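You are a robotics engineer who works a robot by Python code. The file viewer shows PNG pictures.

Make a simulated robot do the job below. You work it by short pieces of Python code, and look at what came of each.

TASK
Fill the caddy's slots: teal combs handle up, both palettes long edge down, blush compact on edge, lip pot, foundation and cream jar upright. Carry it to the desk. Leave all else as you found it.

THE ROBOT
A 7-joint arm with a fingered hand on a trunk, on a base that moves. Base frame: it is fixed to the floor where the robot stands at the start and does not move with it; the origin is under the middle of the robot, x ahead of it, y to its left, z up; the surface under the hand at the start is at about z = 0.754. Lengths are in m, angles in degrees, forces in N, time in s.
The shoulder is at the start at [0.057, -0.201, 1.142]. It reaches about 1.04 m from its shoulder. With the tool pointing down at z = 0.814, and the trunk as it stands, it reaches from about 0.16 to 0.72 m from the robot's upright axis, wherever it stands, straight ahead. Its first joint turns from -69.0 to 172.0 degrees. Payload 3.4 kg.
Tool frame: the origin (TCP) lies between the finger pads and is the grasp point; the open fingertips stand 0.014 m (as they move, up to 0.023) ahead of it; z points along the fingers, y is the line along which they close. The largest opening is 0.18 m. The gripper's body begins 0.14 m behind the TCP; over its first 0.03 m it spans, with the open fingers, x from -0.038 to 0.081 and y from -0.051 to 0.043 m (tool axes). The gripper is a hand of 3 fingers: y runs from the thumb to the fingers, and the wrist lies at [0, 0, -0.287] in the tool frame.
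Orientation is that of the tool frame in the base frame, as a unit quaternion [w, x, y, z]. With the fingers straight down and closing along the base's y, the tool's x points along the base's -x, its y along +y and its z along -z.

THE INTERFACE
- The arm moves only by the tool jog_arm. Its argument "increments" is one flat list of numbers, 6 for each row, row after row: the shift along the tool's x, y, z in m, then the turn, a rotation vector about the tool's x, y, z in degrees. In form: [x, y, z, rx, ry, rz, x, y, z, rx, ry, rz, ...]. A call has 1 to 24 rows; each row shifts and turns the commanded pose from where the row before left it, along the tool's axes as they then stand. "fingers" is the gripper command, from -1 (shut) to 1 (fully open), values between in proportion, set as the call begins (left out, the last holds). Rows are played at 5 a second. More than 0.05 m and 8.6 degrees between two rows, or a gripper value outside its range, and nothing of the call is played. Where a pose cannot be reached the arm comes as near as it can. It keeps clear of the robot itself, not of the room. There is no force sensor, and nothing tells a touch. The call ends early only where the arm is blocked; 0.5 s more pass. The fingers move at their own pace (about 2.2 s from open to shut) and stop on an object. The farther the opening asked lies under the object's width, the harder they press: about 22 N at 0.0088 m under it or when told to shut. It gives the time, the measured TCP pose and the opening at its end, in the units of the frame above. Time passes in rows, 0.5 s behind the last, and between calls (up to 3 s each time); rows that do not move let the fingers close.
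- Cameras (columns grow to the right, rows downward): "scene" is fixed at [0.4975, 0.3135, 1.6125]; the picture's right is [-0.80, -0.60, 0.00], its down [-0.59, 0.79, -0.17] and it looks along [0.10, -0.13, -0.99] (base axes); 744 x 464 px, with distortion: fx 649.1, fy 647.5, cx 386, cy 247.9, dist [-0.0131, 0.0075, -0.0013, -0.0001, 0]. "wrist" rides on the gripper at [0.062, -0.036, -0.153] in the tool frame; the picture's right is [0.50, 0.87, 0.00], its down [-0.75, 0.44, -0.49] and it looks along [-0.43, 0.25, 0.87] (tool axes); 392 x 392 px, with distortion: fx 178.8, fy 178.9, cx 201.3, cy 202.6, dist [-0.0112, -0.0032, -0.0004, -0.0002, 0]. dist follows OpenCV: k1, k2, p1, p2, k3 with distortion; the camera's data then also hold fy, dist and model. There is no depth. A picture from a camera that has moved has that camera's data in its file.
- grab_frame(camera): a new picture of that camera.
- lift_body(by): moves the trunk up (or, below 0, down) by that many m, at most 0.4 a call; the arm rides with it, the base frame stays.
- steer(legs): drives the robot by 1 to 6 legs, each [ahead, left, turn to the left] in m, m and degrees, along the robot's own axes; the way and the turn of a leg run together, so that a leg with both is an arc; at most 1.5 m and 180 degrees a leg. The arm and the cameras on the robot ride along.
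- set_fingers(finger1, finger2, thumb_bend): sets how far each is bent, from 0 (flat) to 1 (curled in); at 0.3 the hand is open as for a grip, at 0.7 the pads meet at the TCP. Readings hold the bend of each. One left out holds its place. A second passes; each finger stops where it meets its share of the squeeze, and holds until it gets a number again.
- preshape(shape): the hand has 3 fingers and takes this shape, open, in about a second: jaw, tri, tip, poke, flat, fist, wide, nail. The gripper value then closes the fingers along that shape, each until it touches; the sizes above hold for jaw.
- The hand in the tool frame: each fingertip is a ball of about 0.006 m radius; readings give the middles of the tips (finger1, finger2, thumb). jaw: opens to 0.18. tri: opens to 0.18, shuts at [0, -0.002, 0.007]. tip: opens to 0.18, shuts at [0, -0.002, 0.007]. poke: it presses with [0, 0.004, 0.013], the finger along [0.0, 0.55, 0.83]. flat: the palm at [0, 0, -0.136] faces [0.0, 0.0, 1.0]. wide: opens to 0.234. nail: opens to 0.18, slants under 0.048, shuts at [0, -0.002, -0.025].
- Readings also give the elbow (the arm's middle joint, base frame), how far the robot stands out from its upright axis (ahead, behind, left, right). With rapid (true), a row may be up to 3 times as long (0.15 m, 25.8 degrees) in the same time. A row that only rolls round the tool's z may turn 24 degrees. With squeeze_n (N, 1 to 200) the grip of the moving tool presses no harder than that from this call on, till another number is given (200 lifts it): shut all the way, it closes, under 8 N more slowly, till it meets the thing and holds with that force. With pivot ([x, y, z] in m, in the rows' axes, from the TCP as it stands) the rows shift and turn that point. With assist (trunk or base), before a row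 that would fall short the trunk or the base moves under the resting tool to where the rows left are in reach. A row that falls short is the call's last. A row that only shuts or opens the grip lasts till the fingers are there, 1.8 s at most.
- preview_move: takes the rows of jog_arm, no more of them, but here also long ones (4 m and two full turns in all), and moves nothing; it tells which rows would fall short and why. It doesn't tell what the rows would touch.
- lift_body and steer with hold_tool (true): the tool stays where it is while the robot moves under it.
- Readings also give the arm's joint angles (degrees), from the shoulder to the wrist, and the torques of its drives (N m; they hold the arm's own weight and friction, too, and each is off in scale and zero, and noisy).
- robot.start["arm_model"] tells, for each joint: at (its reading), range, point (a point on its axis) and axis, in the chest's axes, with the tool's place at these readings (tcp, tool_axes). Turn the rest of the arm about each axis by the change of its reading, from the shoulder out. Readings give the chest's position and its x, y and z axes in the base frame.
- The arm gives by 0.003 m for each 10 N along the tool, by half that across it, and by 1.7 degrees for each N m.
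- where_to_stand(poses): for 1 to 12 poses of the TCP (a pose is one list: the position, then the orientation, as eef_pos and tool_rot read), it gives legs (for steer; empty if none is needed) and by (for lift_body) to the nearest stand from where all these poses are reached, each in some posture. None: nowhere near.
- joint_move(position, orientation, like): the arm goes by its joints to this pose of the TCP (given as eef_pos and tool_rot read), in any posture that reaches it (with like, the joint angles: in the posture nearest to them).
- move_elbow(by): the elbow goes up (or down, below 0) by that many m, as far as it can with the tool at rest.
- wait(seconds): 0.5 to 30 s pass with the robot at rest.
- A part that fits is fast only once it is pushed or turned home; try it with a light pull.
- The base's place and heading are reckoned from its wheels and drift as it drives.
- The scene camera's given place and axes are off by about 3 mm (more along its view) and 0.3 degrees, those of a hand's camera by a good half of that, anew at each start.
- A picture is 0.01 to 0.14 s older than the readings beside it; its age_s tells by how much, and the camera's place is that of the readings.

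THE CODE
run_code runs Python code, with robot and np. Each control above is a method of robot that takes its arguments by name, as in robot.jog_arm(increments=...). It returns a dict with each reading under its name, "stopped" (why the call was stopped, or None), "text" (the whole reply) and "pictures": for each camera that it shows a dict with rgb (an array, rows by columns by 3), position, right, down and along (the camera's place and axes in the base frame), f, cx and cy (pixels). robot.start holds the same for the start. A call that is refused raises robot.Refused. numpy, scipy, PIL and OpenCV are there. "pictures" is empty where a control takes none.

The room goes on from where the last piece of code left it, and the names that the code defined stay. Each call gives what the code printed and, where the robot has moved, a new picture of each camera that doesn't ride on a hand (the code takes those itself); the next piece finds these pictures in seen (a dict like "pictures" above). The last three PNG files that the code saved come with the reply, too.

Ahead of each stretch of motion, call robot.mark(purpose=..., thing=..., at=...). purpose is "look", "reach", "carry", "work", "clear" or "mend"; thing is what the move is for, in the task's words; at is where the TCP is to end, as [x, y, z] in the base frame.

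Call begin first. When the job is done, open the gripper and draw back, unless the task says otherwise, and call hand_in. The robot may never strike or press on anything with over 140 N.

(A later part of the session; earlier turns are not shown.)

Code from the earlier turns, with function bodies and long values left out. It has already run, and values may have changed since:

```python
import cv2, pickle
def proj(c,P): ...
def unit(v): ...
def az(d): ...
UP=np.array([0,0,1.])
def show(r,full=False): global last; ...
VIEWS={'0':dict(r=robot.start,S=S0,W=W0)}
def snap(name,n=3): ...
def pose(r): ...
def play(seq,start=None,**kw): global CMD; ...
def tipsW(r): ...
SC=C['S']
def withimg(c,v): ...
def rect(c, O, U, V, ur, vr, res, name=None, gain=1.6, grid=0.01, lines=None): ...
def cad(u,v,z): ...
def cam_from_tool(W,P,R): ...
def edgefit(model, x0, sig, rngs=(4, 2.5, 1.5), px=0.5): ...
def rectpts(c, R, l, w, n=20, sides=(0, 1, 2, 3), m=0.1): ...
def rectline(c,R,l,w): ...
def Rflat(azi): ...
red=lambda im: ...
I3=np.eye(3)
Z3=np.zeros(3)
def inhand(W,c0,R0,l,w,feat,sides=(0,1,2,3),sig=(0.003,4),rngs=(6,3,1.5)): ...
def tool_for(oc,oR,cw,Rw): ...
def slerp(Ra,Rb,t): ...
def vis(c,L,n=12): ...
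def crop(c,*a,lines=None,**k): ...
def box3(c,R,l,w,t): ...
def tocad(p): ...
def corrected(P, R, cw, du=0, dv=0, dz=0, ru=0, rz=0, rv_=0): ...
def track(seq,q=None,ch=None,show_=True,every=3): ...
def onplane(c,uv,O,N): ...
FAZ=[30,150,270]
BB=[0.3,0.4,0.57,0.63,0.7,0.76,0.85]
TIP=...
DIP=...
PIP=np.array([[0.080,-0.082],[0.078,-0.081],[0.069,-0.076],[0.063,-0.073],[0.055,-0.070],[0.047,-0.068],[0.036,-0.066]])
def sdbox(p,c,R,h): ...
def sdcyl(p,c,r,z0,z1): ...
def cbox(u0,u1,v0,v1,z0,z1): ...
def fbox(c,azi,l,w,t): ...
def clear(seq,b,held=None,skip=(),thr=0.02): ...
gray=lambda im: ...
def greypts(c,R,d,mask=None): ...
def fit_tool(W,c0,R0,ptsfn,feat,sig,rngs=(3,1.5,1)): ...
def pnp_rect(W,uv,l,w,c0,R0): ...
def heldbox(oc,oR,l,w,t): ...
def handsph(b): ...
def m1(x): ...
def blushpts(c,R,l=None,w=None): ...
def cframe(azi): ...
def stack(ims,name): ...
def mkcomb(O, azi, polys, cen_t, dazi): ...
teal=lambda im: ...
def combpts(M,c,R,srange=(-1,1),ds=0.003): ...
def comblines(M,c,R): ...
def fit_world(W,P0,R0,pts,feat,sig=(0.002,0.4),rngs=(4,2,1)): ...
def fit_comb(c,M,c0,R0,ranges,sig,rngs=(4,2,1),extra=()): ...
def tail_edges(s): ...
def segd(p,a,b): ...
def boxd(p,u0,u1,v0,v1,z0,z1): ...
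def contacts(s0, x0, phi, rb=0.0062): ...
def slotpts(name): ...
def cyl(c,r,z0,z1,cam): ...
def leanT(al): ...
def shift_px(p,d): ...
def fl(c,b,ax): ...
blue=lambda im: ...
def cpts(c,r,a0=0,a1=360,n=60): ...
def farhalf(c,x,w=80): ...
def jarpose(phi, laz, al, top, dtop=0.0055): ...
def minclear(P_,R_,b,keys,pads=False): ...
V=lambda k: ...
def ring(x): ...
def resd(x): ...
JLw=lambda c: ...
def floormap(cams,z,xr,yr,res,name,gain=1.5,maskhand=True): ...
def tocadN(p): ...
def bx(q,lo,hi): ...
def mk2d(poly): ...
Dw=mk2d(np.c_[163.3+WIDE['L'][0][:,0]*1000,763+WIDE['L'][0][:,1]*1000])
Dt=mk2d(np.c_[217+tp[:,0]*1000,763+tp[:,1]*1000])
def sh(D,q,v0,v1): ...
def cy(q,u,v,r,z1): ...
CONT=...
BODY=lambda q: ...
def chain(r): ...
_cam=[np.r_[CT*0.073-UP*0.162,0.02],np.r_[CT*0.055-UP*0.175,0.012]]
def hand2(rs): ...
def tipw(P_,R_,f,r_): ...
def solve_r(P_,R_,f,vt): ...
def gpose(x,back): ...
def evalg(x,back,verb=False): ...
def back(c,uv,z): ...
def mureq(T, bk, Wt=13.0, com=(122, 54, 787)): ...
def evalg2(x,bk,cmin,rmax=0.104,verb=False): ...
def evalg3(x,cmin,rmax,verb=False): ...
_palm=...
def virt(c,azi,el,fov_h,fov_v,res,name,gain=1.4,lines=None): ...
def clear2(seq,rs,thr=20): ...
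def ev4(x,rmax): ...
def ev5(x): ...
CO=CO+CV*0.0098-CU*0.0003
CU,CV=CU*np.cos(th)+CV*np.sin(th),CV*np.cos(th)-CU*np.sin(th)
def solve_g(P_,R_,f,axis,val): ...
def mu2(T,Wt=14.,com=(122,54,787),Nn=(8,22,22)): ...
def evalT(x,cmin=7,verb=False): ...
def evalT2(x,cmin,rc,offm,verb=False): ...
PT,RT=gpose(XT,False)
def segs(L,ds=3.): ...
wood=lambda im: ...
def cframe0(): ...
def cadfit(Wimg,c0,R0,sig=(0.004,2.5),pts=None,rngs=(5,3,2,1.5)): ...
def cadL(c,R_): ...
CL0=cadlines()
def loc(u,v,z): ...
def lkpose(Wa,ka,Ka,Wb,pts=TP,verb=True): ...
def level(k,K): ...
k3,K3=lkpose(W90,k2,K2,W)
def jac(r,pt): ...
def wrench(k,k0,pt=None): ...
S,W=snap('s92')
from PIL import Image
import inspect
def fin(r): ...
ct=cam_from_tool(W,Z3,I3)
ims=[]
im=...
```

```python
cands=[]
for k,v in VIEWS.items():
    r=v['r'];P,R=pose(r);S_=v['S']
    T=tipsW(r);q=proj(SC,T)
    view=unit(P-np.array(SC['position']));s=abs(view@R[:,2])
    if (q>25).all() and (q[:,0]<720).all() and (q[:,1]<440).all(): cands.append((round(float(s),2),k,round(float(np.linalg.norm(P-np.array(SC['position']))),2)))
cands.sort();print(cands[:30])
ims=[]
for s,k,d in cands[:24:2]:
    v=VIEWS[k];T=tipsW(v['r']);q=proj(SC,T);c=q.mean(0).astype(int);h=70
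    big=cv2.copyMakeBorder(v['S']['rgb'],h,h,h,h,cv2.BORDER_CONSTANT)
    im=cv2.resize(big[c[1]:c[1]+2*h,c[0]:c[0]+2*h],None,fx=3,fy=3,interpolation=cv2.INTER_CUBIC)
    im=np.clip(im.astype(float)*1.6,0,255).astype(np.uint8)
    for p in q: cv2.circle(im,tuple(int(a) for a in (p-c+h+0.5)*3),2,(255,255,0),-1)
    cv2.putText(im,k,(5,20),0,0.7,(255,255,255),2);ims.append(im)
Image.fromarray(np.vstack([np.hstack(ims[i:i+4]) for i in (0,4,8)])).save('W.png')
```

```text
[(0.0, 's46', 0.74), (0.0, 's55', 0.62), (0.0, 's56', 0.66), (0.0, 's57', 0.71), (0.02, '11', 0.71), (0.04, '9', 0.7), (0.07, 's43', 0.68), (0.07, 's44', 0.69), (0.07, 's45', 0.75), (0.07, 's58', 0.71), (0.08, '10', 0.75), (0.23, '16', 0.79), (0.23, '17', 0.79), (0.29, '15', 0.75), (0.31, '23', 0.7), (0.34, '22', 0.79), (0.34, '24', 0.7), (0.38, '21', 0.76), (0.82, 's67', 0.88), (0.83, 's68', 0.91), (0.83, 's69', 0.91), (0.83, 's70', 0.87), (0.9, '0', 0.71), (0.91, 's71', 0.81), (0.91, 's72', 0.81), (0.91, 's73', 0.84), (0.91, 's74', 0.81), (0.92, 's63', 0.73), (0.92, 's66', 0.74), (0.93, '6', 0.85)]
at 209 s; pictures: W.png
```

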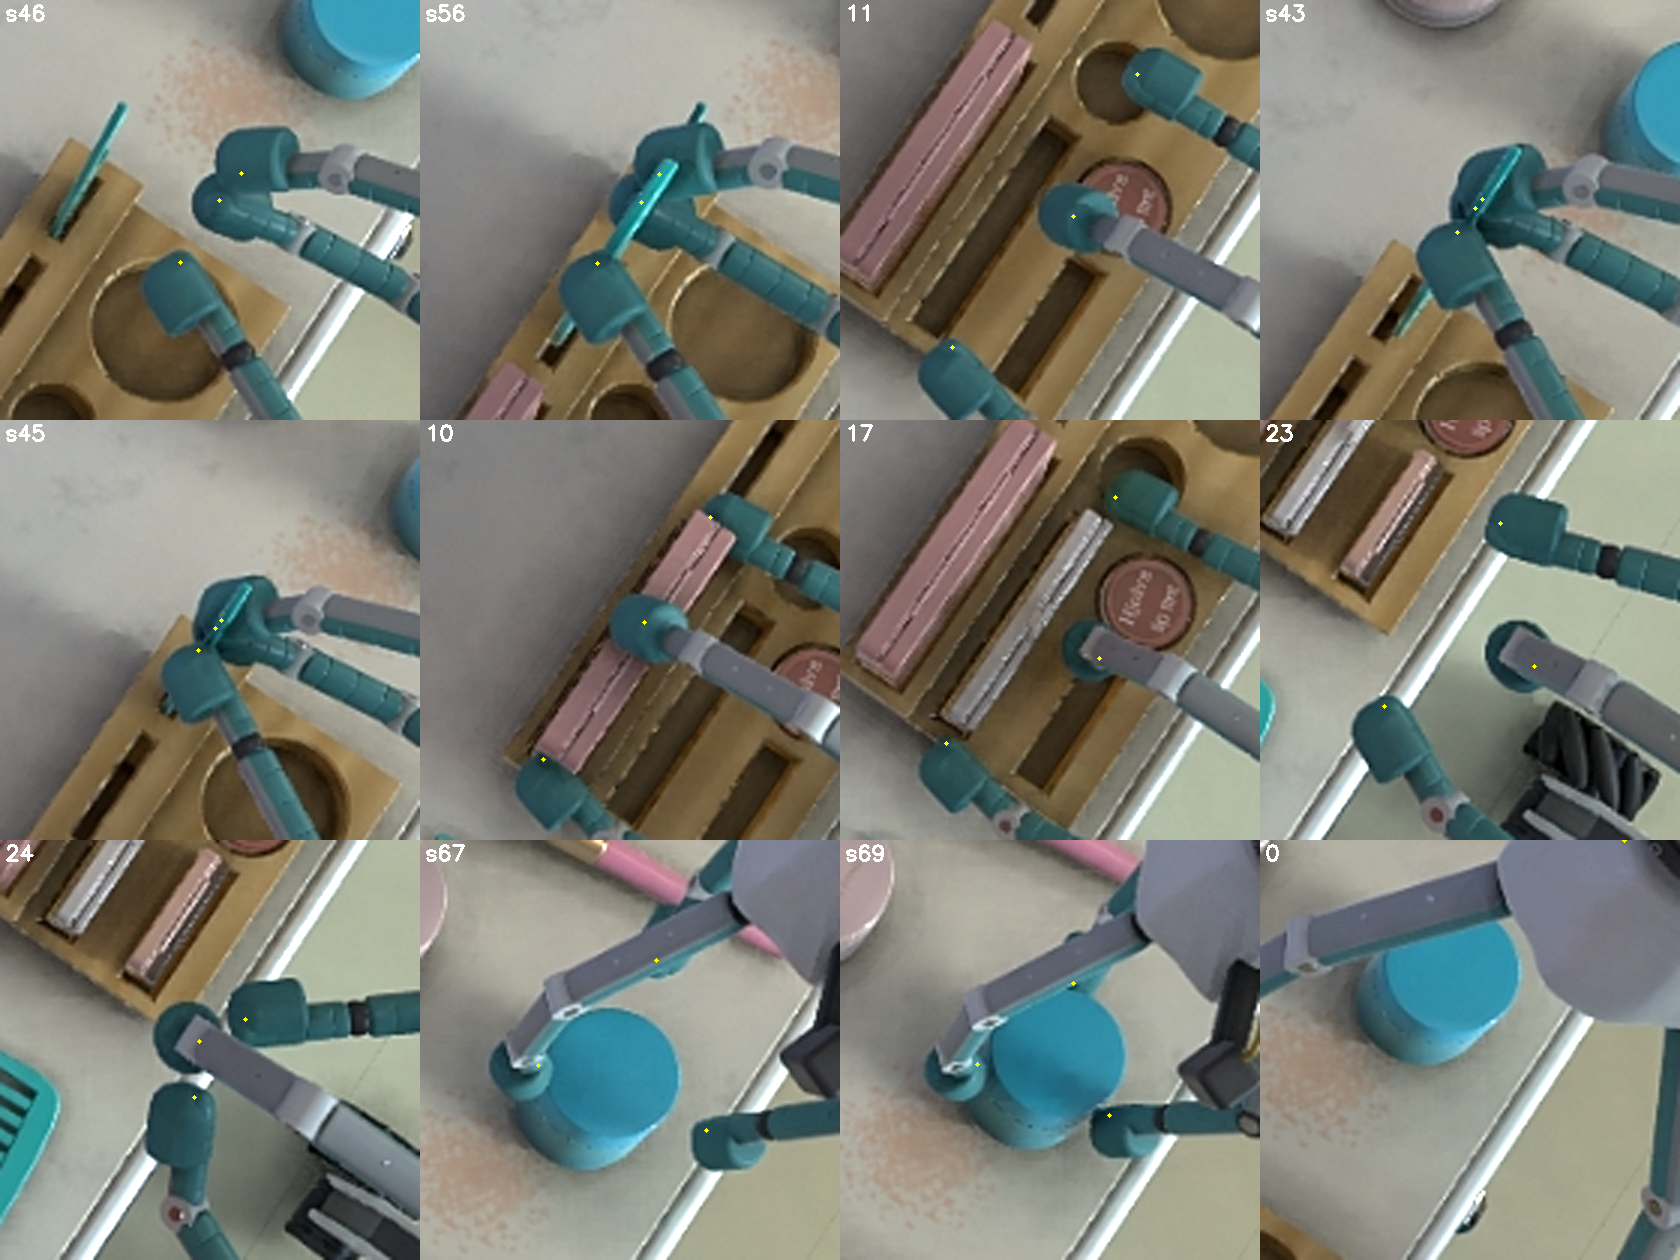

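```python
import linecache,re
fn=gpose.__code__.co_filename;print(fn, play.__code__.co_filename, wrench.__code__.co_filename)
pat=re.sub(r'\d+','%d',fn)
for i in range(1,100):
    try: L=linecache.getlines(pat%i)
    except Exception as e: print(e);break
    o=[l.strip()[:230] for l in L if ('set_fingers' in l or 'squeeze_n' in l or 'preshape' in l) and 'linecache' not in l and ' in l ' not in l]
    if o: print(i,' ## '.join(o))
```

```text
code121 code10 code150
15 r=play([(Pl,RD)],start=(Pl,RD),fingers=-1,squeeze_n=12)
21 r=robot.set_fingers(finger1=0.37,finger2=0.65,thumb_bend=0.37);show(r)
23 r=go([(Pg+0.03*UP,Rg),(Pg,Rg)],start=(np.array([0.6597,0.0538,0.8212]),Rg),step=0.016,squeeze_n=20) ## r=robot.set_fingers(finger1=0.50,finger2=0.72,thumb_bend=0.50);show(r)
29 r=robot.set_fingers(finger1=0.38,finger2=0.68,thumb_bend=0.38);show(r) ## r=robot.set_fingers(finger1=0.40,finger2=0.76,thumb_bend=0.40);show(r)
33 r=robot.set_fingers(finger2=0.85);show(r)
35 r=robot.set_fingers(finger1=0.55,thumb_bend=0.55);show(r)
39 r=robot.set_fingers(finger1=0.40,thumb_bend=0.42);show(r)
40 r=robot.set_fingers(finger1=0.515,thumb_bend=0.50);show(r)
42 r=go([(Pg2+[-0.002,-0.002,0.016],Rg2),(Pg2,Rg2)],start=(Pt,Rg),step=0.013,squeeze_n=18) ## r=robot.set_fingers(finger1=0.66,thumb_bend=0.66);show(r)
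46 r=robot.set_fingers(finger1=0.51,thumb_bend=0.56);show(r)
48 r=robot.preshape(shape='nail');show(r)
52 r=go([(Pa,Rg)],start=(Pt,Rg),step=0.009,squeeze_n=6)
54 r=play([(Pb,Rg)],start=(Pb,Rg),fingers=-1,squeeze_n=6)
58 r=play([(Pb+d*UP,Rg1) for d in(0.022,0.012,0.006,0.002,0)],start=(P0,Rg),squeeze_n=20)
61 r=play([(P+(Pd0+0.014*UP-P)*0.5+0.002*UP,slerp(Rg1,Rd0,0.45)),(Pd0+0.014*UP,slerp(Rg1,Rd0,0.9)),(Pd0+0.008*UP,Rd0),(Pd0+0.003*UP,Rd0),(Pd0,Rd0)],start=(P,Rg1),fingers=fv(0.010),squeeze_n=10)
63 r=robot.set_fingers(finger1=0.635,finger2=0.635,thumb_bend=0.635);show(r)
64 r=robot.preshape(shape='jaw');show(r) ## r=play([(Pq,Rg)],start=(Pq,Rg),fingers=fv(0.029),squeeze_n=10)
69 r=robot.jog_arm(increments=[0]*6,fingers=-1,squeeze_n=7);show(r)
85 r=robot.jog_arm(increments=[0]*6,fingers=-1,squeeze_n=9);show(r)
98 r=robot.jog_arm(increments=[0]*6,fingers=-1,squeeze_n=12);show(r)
at 209 s; pictures: none, as the robot has not moved
```

```python
robot.mark(purpose='mend',thing='caddy',at=[float(x) for x in PT])
r=play([(PT+UP*d/1000,RT) for d in(15,10,5,0)],start=(PT+UP*0.018,RT));print(r['joint torques'])
S,W=snap('s93');wrench('s93','s87');print(fin(r));print((tipsW(r)*1000).round(1))
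k4,K4=lkpose(VIEWS['s91']['W'],k3,K3,W);level(k4,K4)
Image.fromarray(W['rgb']).resize((784,784),Image.LANCZOS).save('W.png')
```

```text
t 210.3 pos [0.4793, 0.2012, 0.7937] q [0.06, 0.563, 0.824, 0.01] w 0.1362 stopped None
  joints [85.1, 48.9, -109.6, 112.2, 68.1, -69.5, 47.9] elbow [0.2274, -0.0463, 1.207] base [-0.0746, 0.4254, -0.1]
  bend [0.31, 0.44, 0.33] tips [[0.0819, 0.0468, 0.0069], [-0.0534, 0.0369, 0.0096], [0.0003, -0.0788, 0.0107]]
  err mm [2.  0.9 8.7] deg [-0.73  0.16 -0.32] rows 4
[18.6, -0.06, 8.31, -0.58, -0.63, 0.81, 0.03]
s93 force by hand [  3.5  -0.3 -11.7] torque [-0.11 -0.1  -0.07] res [ 0.03 -0.18 -0.28  0.18 -0.02 -0.    0.01]
r  94.3 l -0.4 z  6.9 | r  64.7 l -5.3 z  9.6 | r  78.8 l  0.3 z 10.7
[[494.1 294.1 783.6]
 [533.7 164.6 792. ]
 [407.3 172.1 776.4]]
 shift mm (u,-v,z) [-0.5 -0.2  8.1] rot [0.1  0.84 0.01] res px 0.21
 tilt deg 0.08 up [-0.001  0.001  1.   ] bottom corners z (BL,BR,FR,FL) [0.7553, 0.7556, 0.7556, 0.7553]
at 210 s; pictures: scene, W.png
```

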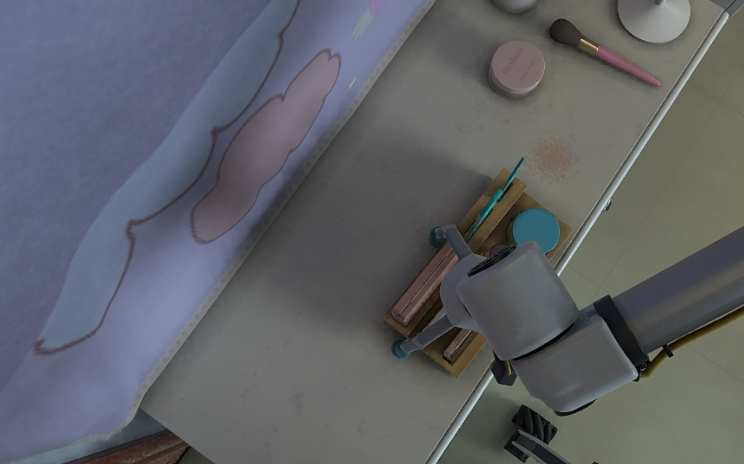

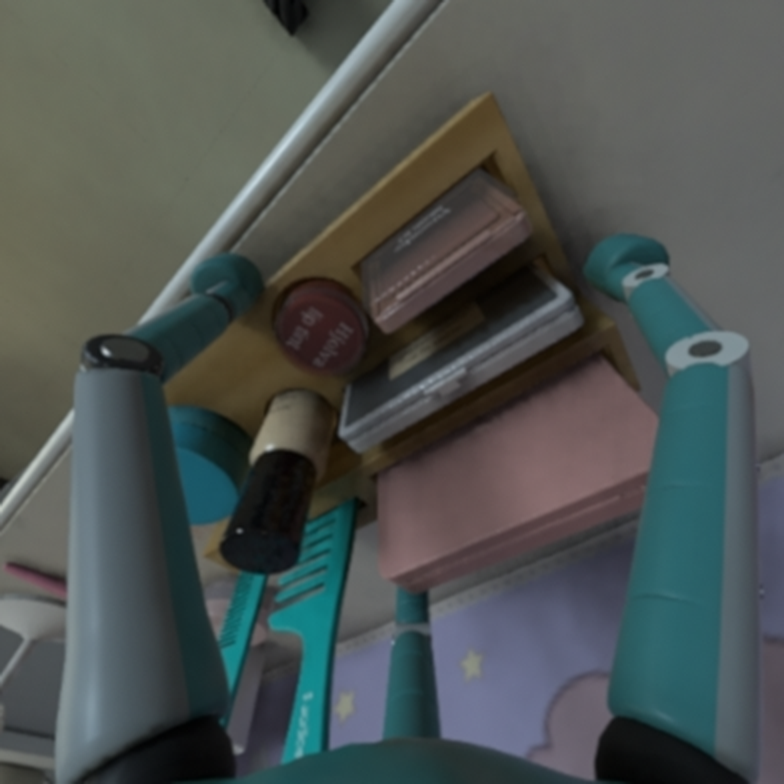

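```python
P,R=pose(last)
def setcad(o,u):
    global CO,CU,CV,CL0
    locs=[np.c_[tocadN(L)[:,0],tocadN(L)[:,1],L[:,2]] for L in CL0]
    CO=np.r_[o[:2],0];CU=unit(np.r_[u[:2],0]);CV=np.cross(CU,UP)
    CL0=[np.array([cad(*p) for p in L]) for L in locs]
print(CU,CV,np.cross(CU,UP))
setcad(P+R@k4,R@K4[:,0]);print(CO,CU,CV)
print(tocadN(tipsW(last)).round(1))
SS=withimg(SC,S)
print(np.round(_palm,3),_cam)
print(Dw.shape)
im=cv2.resize(S['rgb'][130:400,340:640],None,fx=4,fy=4,interpolation=cv2.INTER_CUBIC);im=np.clip(im*1.5,0,255).astype(np.uint8)
for L in CL0:
    q=((proj(SC,L)+0.5-[340,130])*4).astype(np.int32);cv2.polylines(im,[q],False,(0,255,0),1)
Image.fromarray(im).save('S.png')
im=np.hstack([np.clip(Dw*4,0,255),np.clip(Dt*4,0,255)]).astype(np.uint8);Image.fromarray(im).save('D.png')
```

```text
[ 0.0098 -1.      0.    ] [-1.     -0.0098  0.    ] [-1.     -0.0098  0.    ]
[0.534  0.2828 0.    ] [-0.0404 -0.9992  0.    ] [-0.9992  0.0404  0.    ]
[[ -9.6  40.3 783.6]
 [118.2  -4.5 792. ]
 [115.7 122.1 776.4]]
(c, O, U, V, ur, vr, res, name=None, gain=1.6, grid=0.01, lines=None)
[[ 0.03   0.    -0.145  0.009]
 [ 0.03   0.    -0.162  0.009]
 [ 0.03   0.    -0.18   0.009]
 [ 0.029  0.012 -0.145  0.009]
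 [ 0.029  0.012 -0.162  0.009]
 [ 0.029  0.012 -0.18   0.009]
 [ 0.027  0.02  -0.145  0.009]
 [ 0.027  0.02  -0.162  0.009]
 [ 0.027  0.02  -0.18   0.009]
 [ 0.023  0.026 -0.145  0.009]
 [ 0.023  0.026 -0.162  0.009]
 [ 0.023  0.026 -0.18   0.009]
 [ 0.017  0.03  -0.145  0.009]
 [ 0.017  0.03  -0.162  0.009]
 [ 0.017  0.03  -0.18   0.009]
 [ 0.01   0.033 -0.145  0.009]
 [ 0.01   0.033 -0.162  0.009]
 [ 0.01   0.033 -0.18   0.009]
 [ 0.     0.034 -0.145  0.009]
 [ 0.     0.034 -0.162  0.009]
 [ 0.     0.034 -0.18   0.009]
 [-0.01   0.033 -0.145  0.009]
 [-0.01   0.033 -0.162  0.009]
 [-0.01   0.033 -0.18   0.009]
 [-0.017  0.03  -0.145  0.009]
 [-0.017  0.03  -0.162  0.009]
 [-0.017  0.03  -0.18   0.009]
 [-0.023  0.026 -0.145  0.009]
 [-0.023  0.026 -0.162  0.009]
 [-0.023  0.026 -0.18   0.009]
 [-0.027  0.02  -0.145  0.009]
 [-0.027  0.02  -0.162  0.009]
 [-0.027  0.02  -0.18   0.009]
 [-0.029  0.012 -0.145  0.009]
 [-0.029  0.012 -0.162  0.009]
 [-0.029  0.012 -0.18   0.009]
 [-0.03   0.    -0.145  0.009]
 [-0.03   0.    -0.162  0.009]
 [-0.03   0.    -0.18   0.009]
 [-0.029 -0.012 -0.145  0.009]
 [-0.029 -0.012 -0.162  0.009]
 [-0.029 -0.012 -0.18   0.009]
 [-0.027 -0.02  -0.145  0.009]
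 [-0.027 -0.02  -0.162  0.009]
 [-0.027 -0.02  -0.18   0.009]
 [-0.023 -0.026 -0.145  0.009]
 [-0.023 -0.026 -0.162  0.009]
 [-0.023 -0.026 -0.18   0.009]
 [-0.017 -0.03  -0.145  0.009]
 [-0.017 -0.03  -0.162  0.009]
 [-0.017 -0.03  -0.18   0.009]
 [-0.01  -0.033 -0.145  0.009]
 [-0.01  -0.033 -0.162  0.009]
 [-0.01  -0.033 -0.18   0.009]
 [-0.    -0.034 -0.145  0.009]
 [-0.    -0.034 -0.162  0.009]
 [-0.    -0.034 -0.18   0.009]
 [ 0.01  -0.033 -0.145  0.009]
 [ 0.01  -0.033 -0.162  0.009]
 [ 0.01  -0.033 -0.18   0.009]
 [ 0.017 -0.03  -0.145  0.009]
 [ 0.017 -0.03  -0.162  0.009]
 [ 0.017 -0.03  -0.18   0.009]
 [ 0.023 -0.026 -0.145  0.009]
 [ 0.023 -0.026 -0.162  0.009]
 [ 0.023 -0.026 -0.18   0.009]
 [ 0.027 -0.02  -0.145  0.009]
 [ 0.027 -0.02  -0.162  0.009]
 [ 0.027 -0.02  -0.18   0.009]
 [ 0.029 -0.012 -0.145  0.009]
 [ 0.029 -0.012 -0.162  0.009]
 [ 0.029 -0.012 -0.18   0.009]
 [ 0.     0.    -0.21   0.037]
 [ 0.     0.    -0.25   0.047]
 [ 0.     0.    -0.287  0.065]] [array([ 0.0632, -0.0365, -0.162 ,  0.02  ]), array([ 0.0476, -0.0275, -0.175 ,  0.012 ])]
(500, 400)
at 210 s; pictures: S.png, D.png
```

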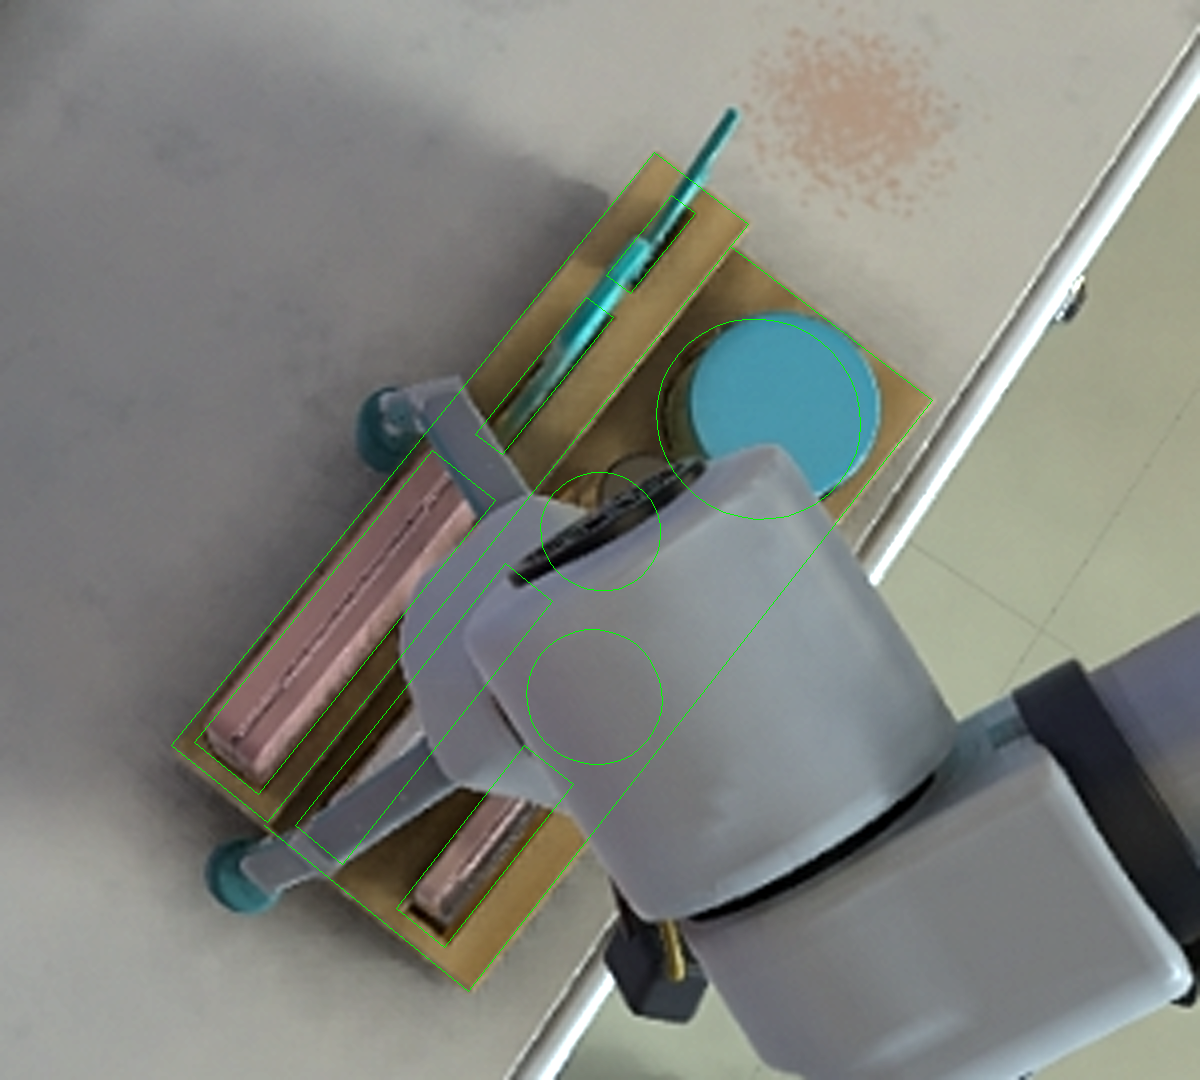

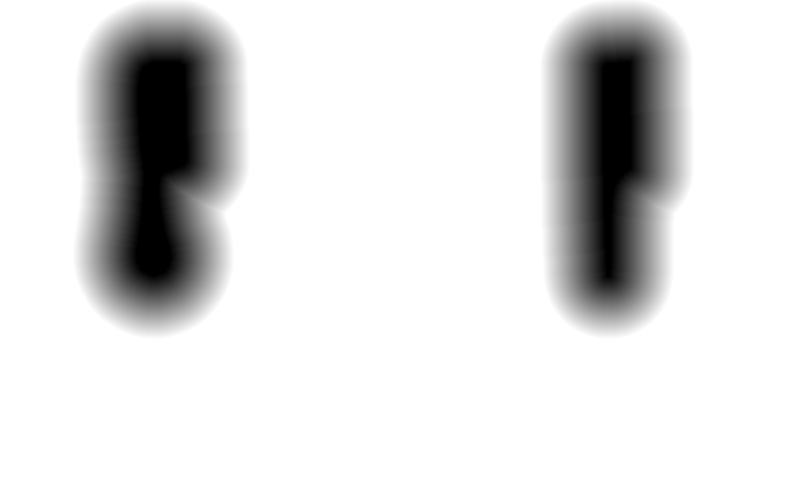

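```python
P,R=pose(last)
for rs in([0.094,0.066,0.079],[0.105,0.08,0.079],[0.115,0.09,0.079],[0.118,0.096,0.079]): clear2([(P,R),(P-0.005*UP,R)],rs)
r=robot.set_fingers(finger1=0.2,finger2=0.34);show(r);print(r['joint torques'])
S,W=snap('s94');wrench('s94','s87',pt=tipsW(r)[2]);print(fin(r));print(tocadN(tipsW(r)).round(1))
k5,K5=lkpose(VIEWS['s93']['W'],k4,K4,W);level(k5,K5);P,R=pose(last);print(tocad(P+R@k5),R@K5[:,0],CU)
Image.fromarray(W['rgb']).resize((784,784),Image.LANCZOS).save('W.png')
```

```text
{'pink': (0.3, 0, 'tip1'), 'wide': (14.6, 0, 'prox1'), 'grey': (10.6, 1, 'mid0'), 'body': (-4.0, 1, 'tip1'), 'table': (14.9, 1, 'tip2')}
{'pink': (4.6, 1, 'mid1'), 'wide': (14.3, 0, 'prox1'), 'grey': (17.9, 1, 'mid0'), 'body': (-2.9, 1, 'tip2'), 'table': (14.9, 1, 'tip2')}
{'pink': (6.3, 1, 'mid1'), 'wide': (14.2, 0, 'prox1'), 'body': (-2.9, 1, 'tip2'), 'table': (14.9, 1, 'tip2')}
{'pink': (7.3, 1, 'mid1'), 'wide': (14.2, 0, 'prox1'), 'body': (-2.9, 1, 'tip2'), 'table': (14.9, 1, 'tip2')}
t 211.2 pos [0.4789, 0.1992, 0.785] q [0.059, 0.564, 0.824, 0.013] w 0.1523 stopped None
  joints [84.4, 49.1, -109.9, 112.1, 67.3, -68.6, 48.1] elbow [0.2218, -0.0506, 1.2035] base [-0.0745, 0.4254, -0.1]
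  bend [0.2, 0.35, 0.33] tips [[0.0967, 0.0552, 0.0009], [-0.0723, 0.0479, 0.0082], [-0.0004, -0.0794, 0.0102]]
[22.54, 0.84, 11.56, 0.85, -0.97, 0.36, 0.05]
s94 force by hand [ 0.5 -0.2 -1.3] torque [ 0.05 -0.15 -0.03] res [-0.2   0.67  0.04  0.39 -0.02  0.01  0.01]
r 111.3 l -0.5 z  0.9 | r  86.6 l -5.3 z  8.2 | r  79.4 l -0.4 z 10.2
[[-24.8  39.4 781. ]
 [133.1 -21.5 787. ]
 [118.4 122.7 767.9]]
 shift mm (u,-v,z) [-0.9  1.3  7.9] rot [ 0.13 -0.11  0.15] res px 0.23
 tilt deg 0.3 up [-0.004 -0.003  1.   ] bottom corners z (BL,BR,FR,FL) [0.755, 0.7543, 0.7538, 0.7545]
[ 0.9287 -0.8158  0.755 ] [-0.039  -0.9992 -0.003 ] [-0.0404 -0.9992  0.    ]
at 211 s; pictures: scene, W.png
```

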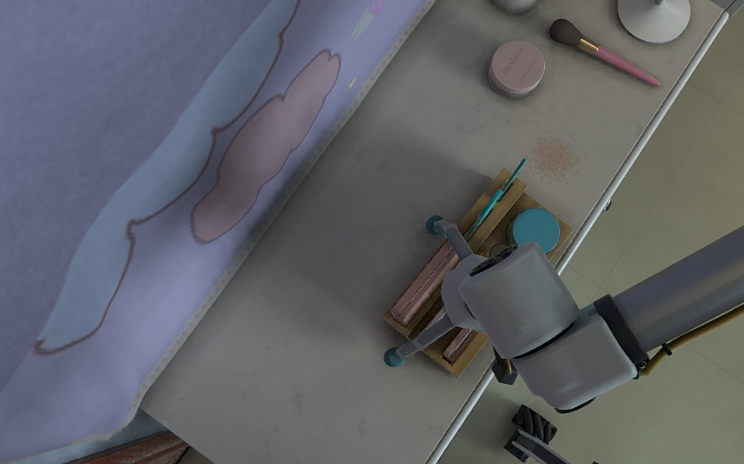

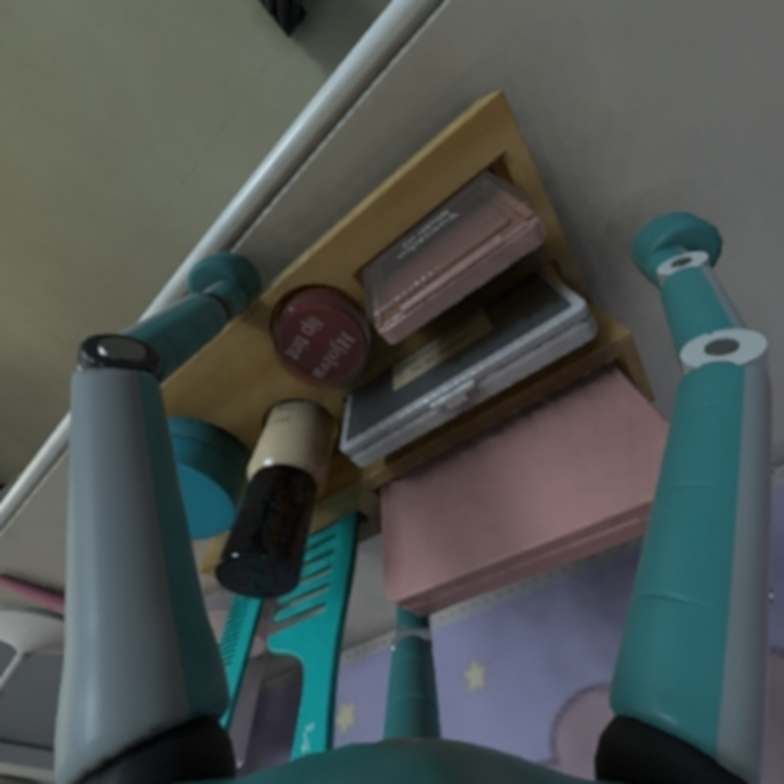

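```python
P,R=pose(last);P94=P.copy();R94=R.copy()
seq=[(P+CU*a/1000-CV*b/1000,R) for a,b in((1,2.5),(4.5,4),(9,4.5))]
clear2(seq,[0.111,0.087,0.079])
robot.mark(purpose='mend',thing='caddy',at=[float(x) for x in seq[-1][0]])
r=play(seq,start=(P,R));print(r['joint torques'])
S,W=snap('s95');wrench('s95','s87',pt=tipsW(r)[2]);wrench('s95','s94',pt=tipsW(r)[2]);print(fin(r));print(tocadN(tipsW(r)).round(1))
k6,K6=lkpose(VIEWS['s94']['W'],k5,K5,W);level(k6,K6);P,R=pose(last);print(tocad(P+R@k6),R@K6[:,0],CU)
```

```text
{'pink': (8.2, 0, 'mid1'), 'wide': (7.2, 2, 'prox1'), 'grey': (11.4, 2, 'mid0'), 'body': (-7.1, 2, 'tip2'), 'table': (10.9, 0, 'tip2')}
t 212.2 pos [0.481, 0.1927, 0.7838] q [0.057, 0.565, 0.823, 0.014] w 0.154 stopped None
  joints [84.3, 49.7, -109.7, 111.4, 67.7, -68.2, 46.9] elbow [0.2201, -0.0491, 1.2029] base [-0.0745, 0.4254, -0.1]
  bend [0.2, 0.34, 0.33] tips [[0.0967, 0.0552, 0.0009], [-0.0722, 0.0479, 0.0084], [-0.0003, -0.0828, 0.0095]]
  err mm [-2.   2.7 -1.2] deg [ 0.23  0.12 -0.15] rows 3
[24.51, 1.51, 13.23, -1.18, -1.65, 0.21, -0.31]
s95 force by hand [ 3.5 -2.2  0.6] torque [0.33 0.2  0.06] res [-0.2   0.6   0.66 -0.46  0.05  0.02 -0.03]
s95 force by hand [ 3. -2.  2.] torque [0.29 0.36 0.09] res [-0.01 -0.07  0.61 -0.85  0.07  0.01 -0.04]
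r 111.3 l -0.5 z  0.9 | r  86.5 l -5.4 z  8.4 | r  82.8 l -0.3 z  9.5
[[-18.4  36.7 780.2]
 [139.6 -23.7 785.3]
 [125.8 123.7 767.1]]
 shift mm (u,-v,z) [-7.4 -2.8  1. ] rot [ 0.49 -0.5   0.17] res px 0.42
 tilt deg 0.62 up [-0.011  0.002  1.   ] bottom corners z (BL,BR,FR,FL) [0.7545, 0.755, 0.7537, 0.7532]
[-0.0268 -0.3932  0.7545] [-0.0387 -0.9993  0.0019] [-0.0404 -0.9992  0.    ]
at 212 s; pictures: scene
```

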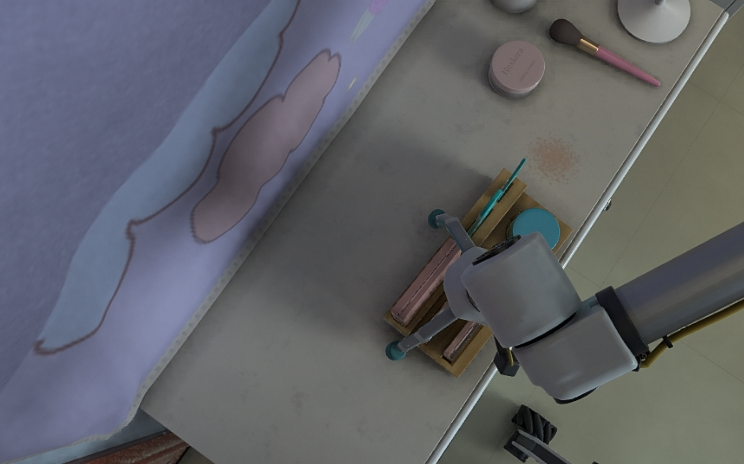

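```python
ims=[]
for k in ['6','s93','s95','0','s82','14']:
    v=VIEWS[k];Wk=v['W']
    im=cv2.resize(Wk['rgb'][100:220,20:170],None,fx=3.5,fy=3.5,interpolation=cv2.INTER_CUBIC)
    im=np.clip(im.astype(float)*1.9,0,255).astype(np.uint8)
    q=(proj(ct,np.array(v['r']['fingertips']))+0.5-[20,100])*3.5
    for p in q: cv2.circle(im,tuple(int(a) for a in p),23,(255,255,0),1)
    for x in range(20,170,10): cv2.line(im,(int((x-19.5)*3.5),0),(int((x-19.5)*3.5),6),(255,255,255),1)
    cv2.putText(im,k+' r%.0f'%(-v['r']['fingertips'][2][1]*1000),(5,25),0,0.7,(255,255,255),2);ims.append(im)
Image.fromarray(np.vstack([np.hstack(ims[i:i+3]) for i in (0,3)])).save('W.png')
print(ims[0].shape)
ims=[]
for k in ['9','10','11','15','17','23']:
    v=VIEWS[k];T=tipsW(v['r']);P_,R_=pose(v['r']);c=proj(SC,(P_-R_[:,2]*0.06)[None])[0].astype(int);h=100
    big=cv2.copyMakeBorder(v['S']['rgb'],h,h,h,h,cv2.BORDER_CONSTANT)
    im=cv2.resize(big[c[1]:c[1]+2*h,c[0]:c[0]+2*h],None,fx=2.7,fy=2.7,interpolation=cv2.INTER_CUBIC)
    im=np.clip(im.astype(float)*1.6,0,255).astype(np.uint8)
    for f in(0,2):
        r_=np.array(v['r']['fingertips'][f])@az(FAZ[f]);pts=np.array([P_+R_@(az(FAZ[f])*x[0]+UP*x[1]) for x in chain(r_)])
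        for p in proj(SC,pts): cv2.circle(im,tuple(int(a) for a in (p-c+h+0.5)*2.7),2,(255,255,0),-1)
    cv2.putText(im,k,(5,20),0,0.7,(255,255,255),2);ims.append(im)
Image.fromarray(np.vstack([np.hstack(ims[i:i+3]) for i in (0,3)])).save('S.png')
```

```text
(420, 525, 3)
at 212 s; pictures: W.png, S.png
```

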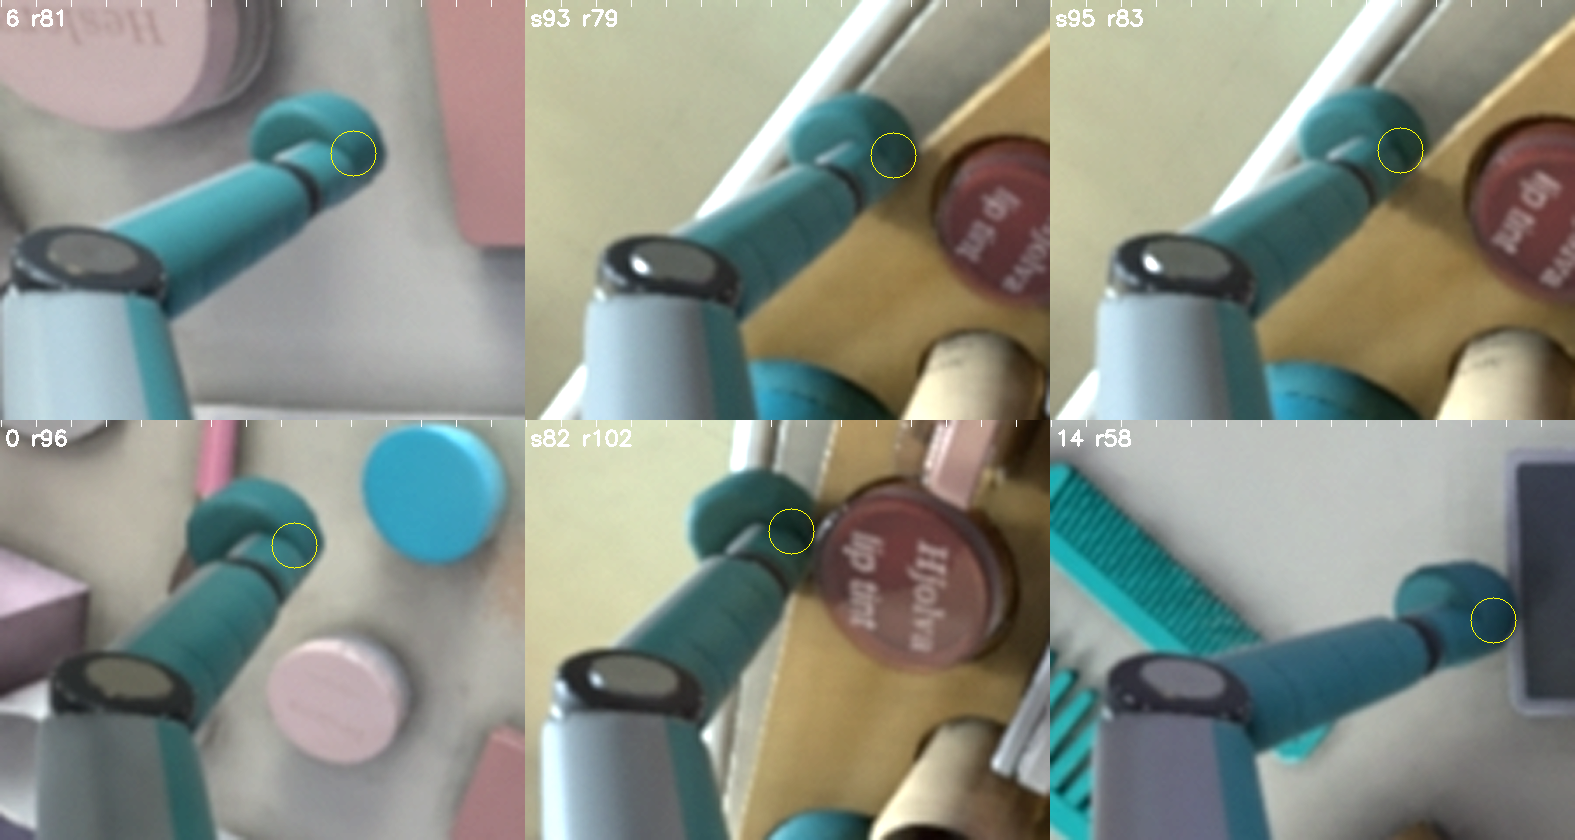

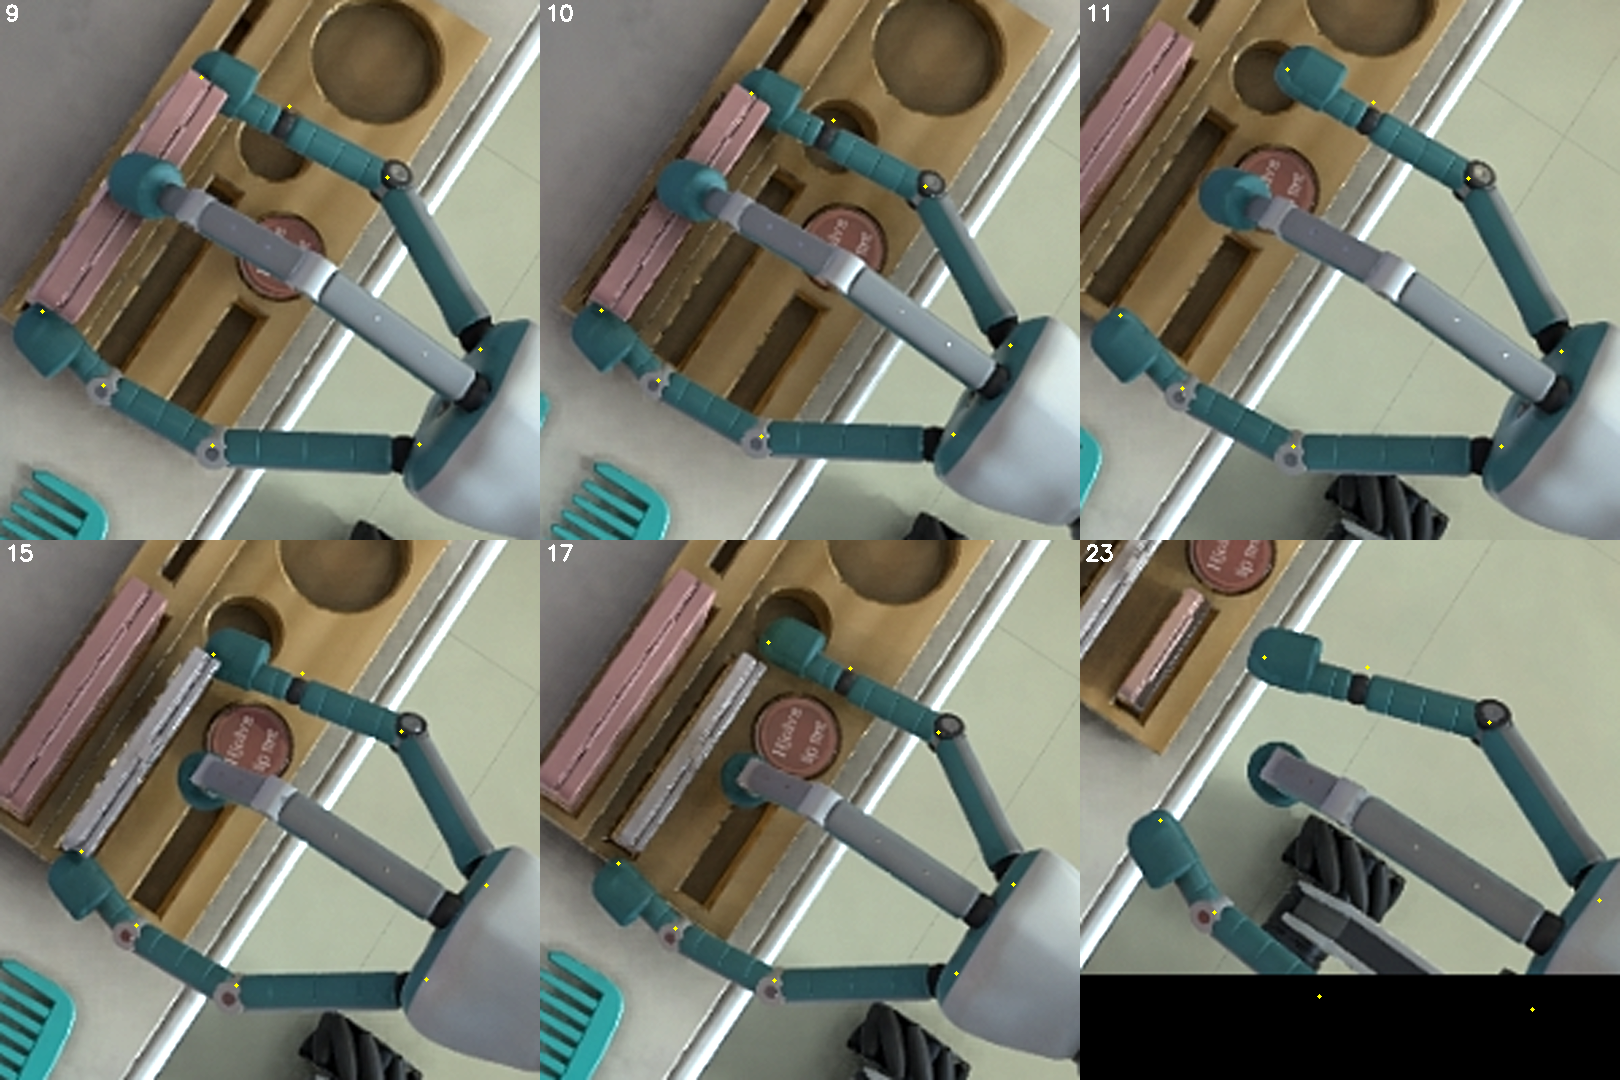

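```python
S,W=snap('s95',n=4);SS=withimg(SC,S);P,R=pose(last)
print('cam in caddy frame',tocad(np.array(SC['position'])))
for z,nm in((0.8165,'A.png'),(0.8645,'B.png'),(0.975,'C.png')):
    rect(SS,cad(0,0,z),CU,CV,(-0.01,0.26),(-0.02,0.05),0.0002,nm)
ims=[np.array(Image.open(n).convert('RGB')) for n in('A.png','B.png','C.png')]
Image.fromarray(np.vstack(ims)).save('S.png')
print([(z,np.where(Dw[z-700]<0.5)[0][[0,-1]].tolist()) for z in range(820,975,10)])
print([(z,np.where(Dt[z-700]<0.6)[0][[0,-1]].tolist()) for z in range(820,975,10)])
```

```text
cam in caddy frame [-33.5244  34.7137   1.6136]
[(820, [139, 185]), (830, [139, 185]), (840, [140, 186]), (850, [141, 186]), (860, [143, 186]), (870, [144, 170]), (880, [144, 159]), (890, [143, 158]), (900, [143, 159]), (910, [142, 160]), (920, [141, 161]), (930, [139, 163]), (940, [138, 166]), (950, [136, 169]), (960, [137, 169]), (970, [142, 165])]
[(820, [203, 230]), (830, [203, 230]), (840, [203, 230]), (850, [203, 230]), (860, [203, 230]), (870, [203, 227]), (880, [204, 217]), (890, [204, 213]), (900, [204, 211]), (910, [204, 211]), (920, [205, 210]), (930, [205, 210]), (940, [205, 210]), (950, [206, 210]), (960, [206, 210]), (970, [207, 209])]
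at 212 s; pictures: B.png, C.png, S.png
```

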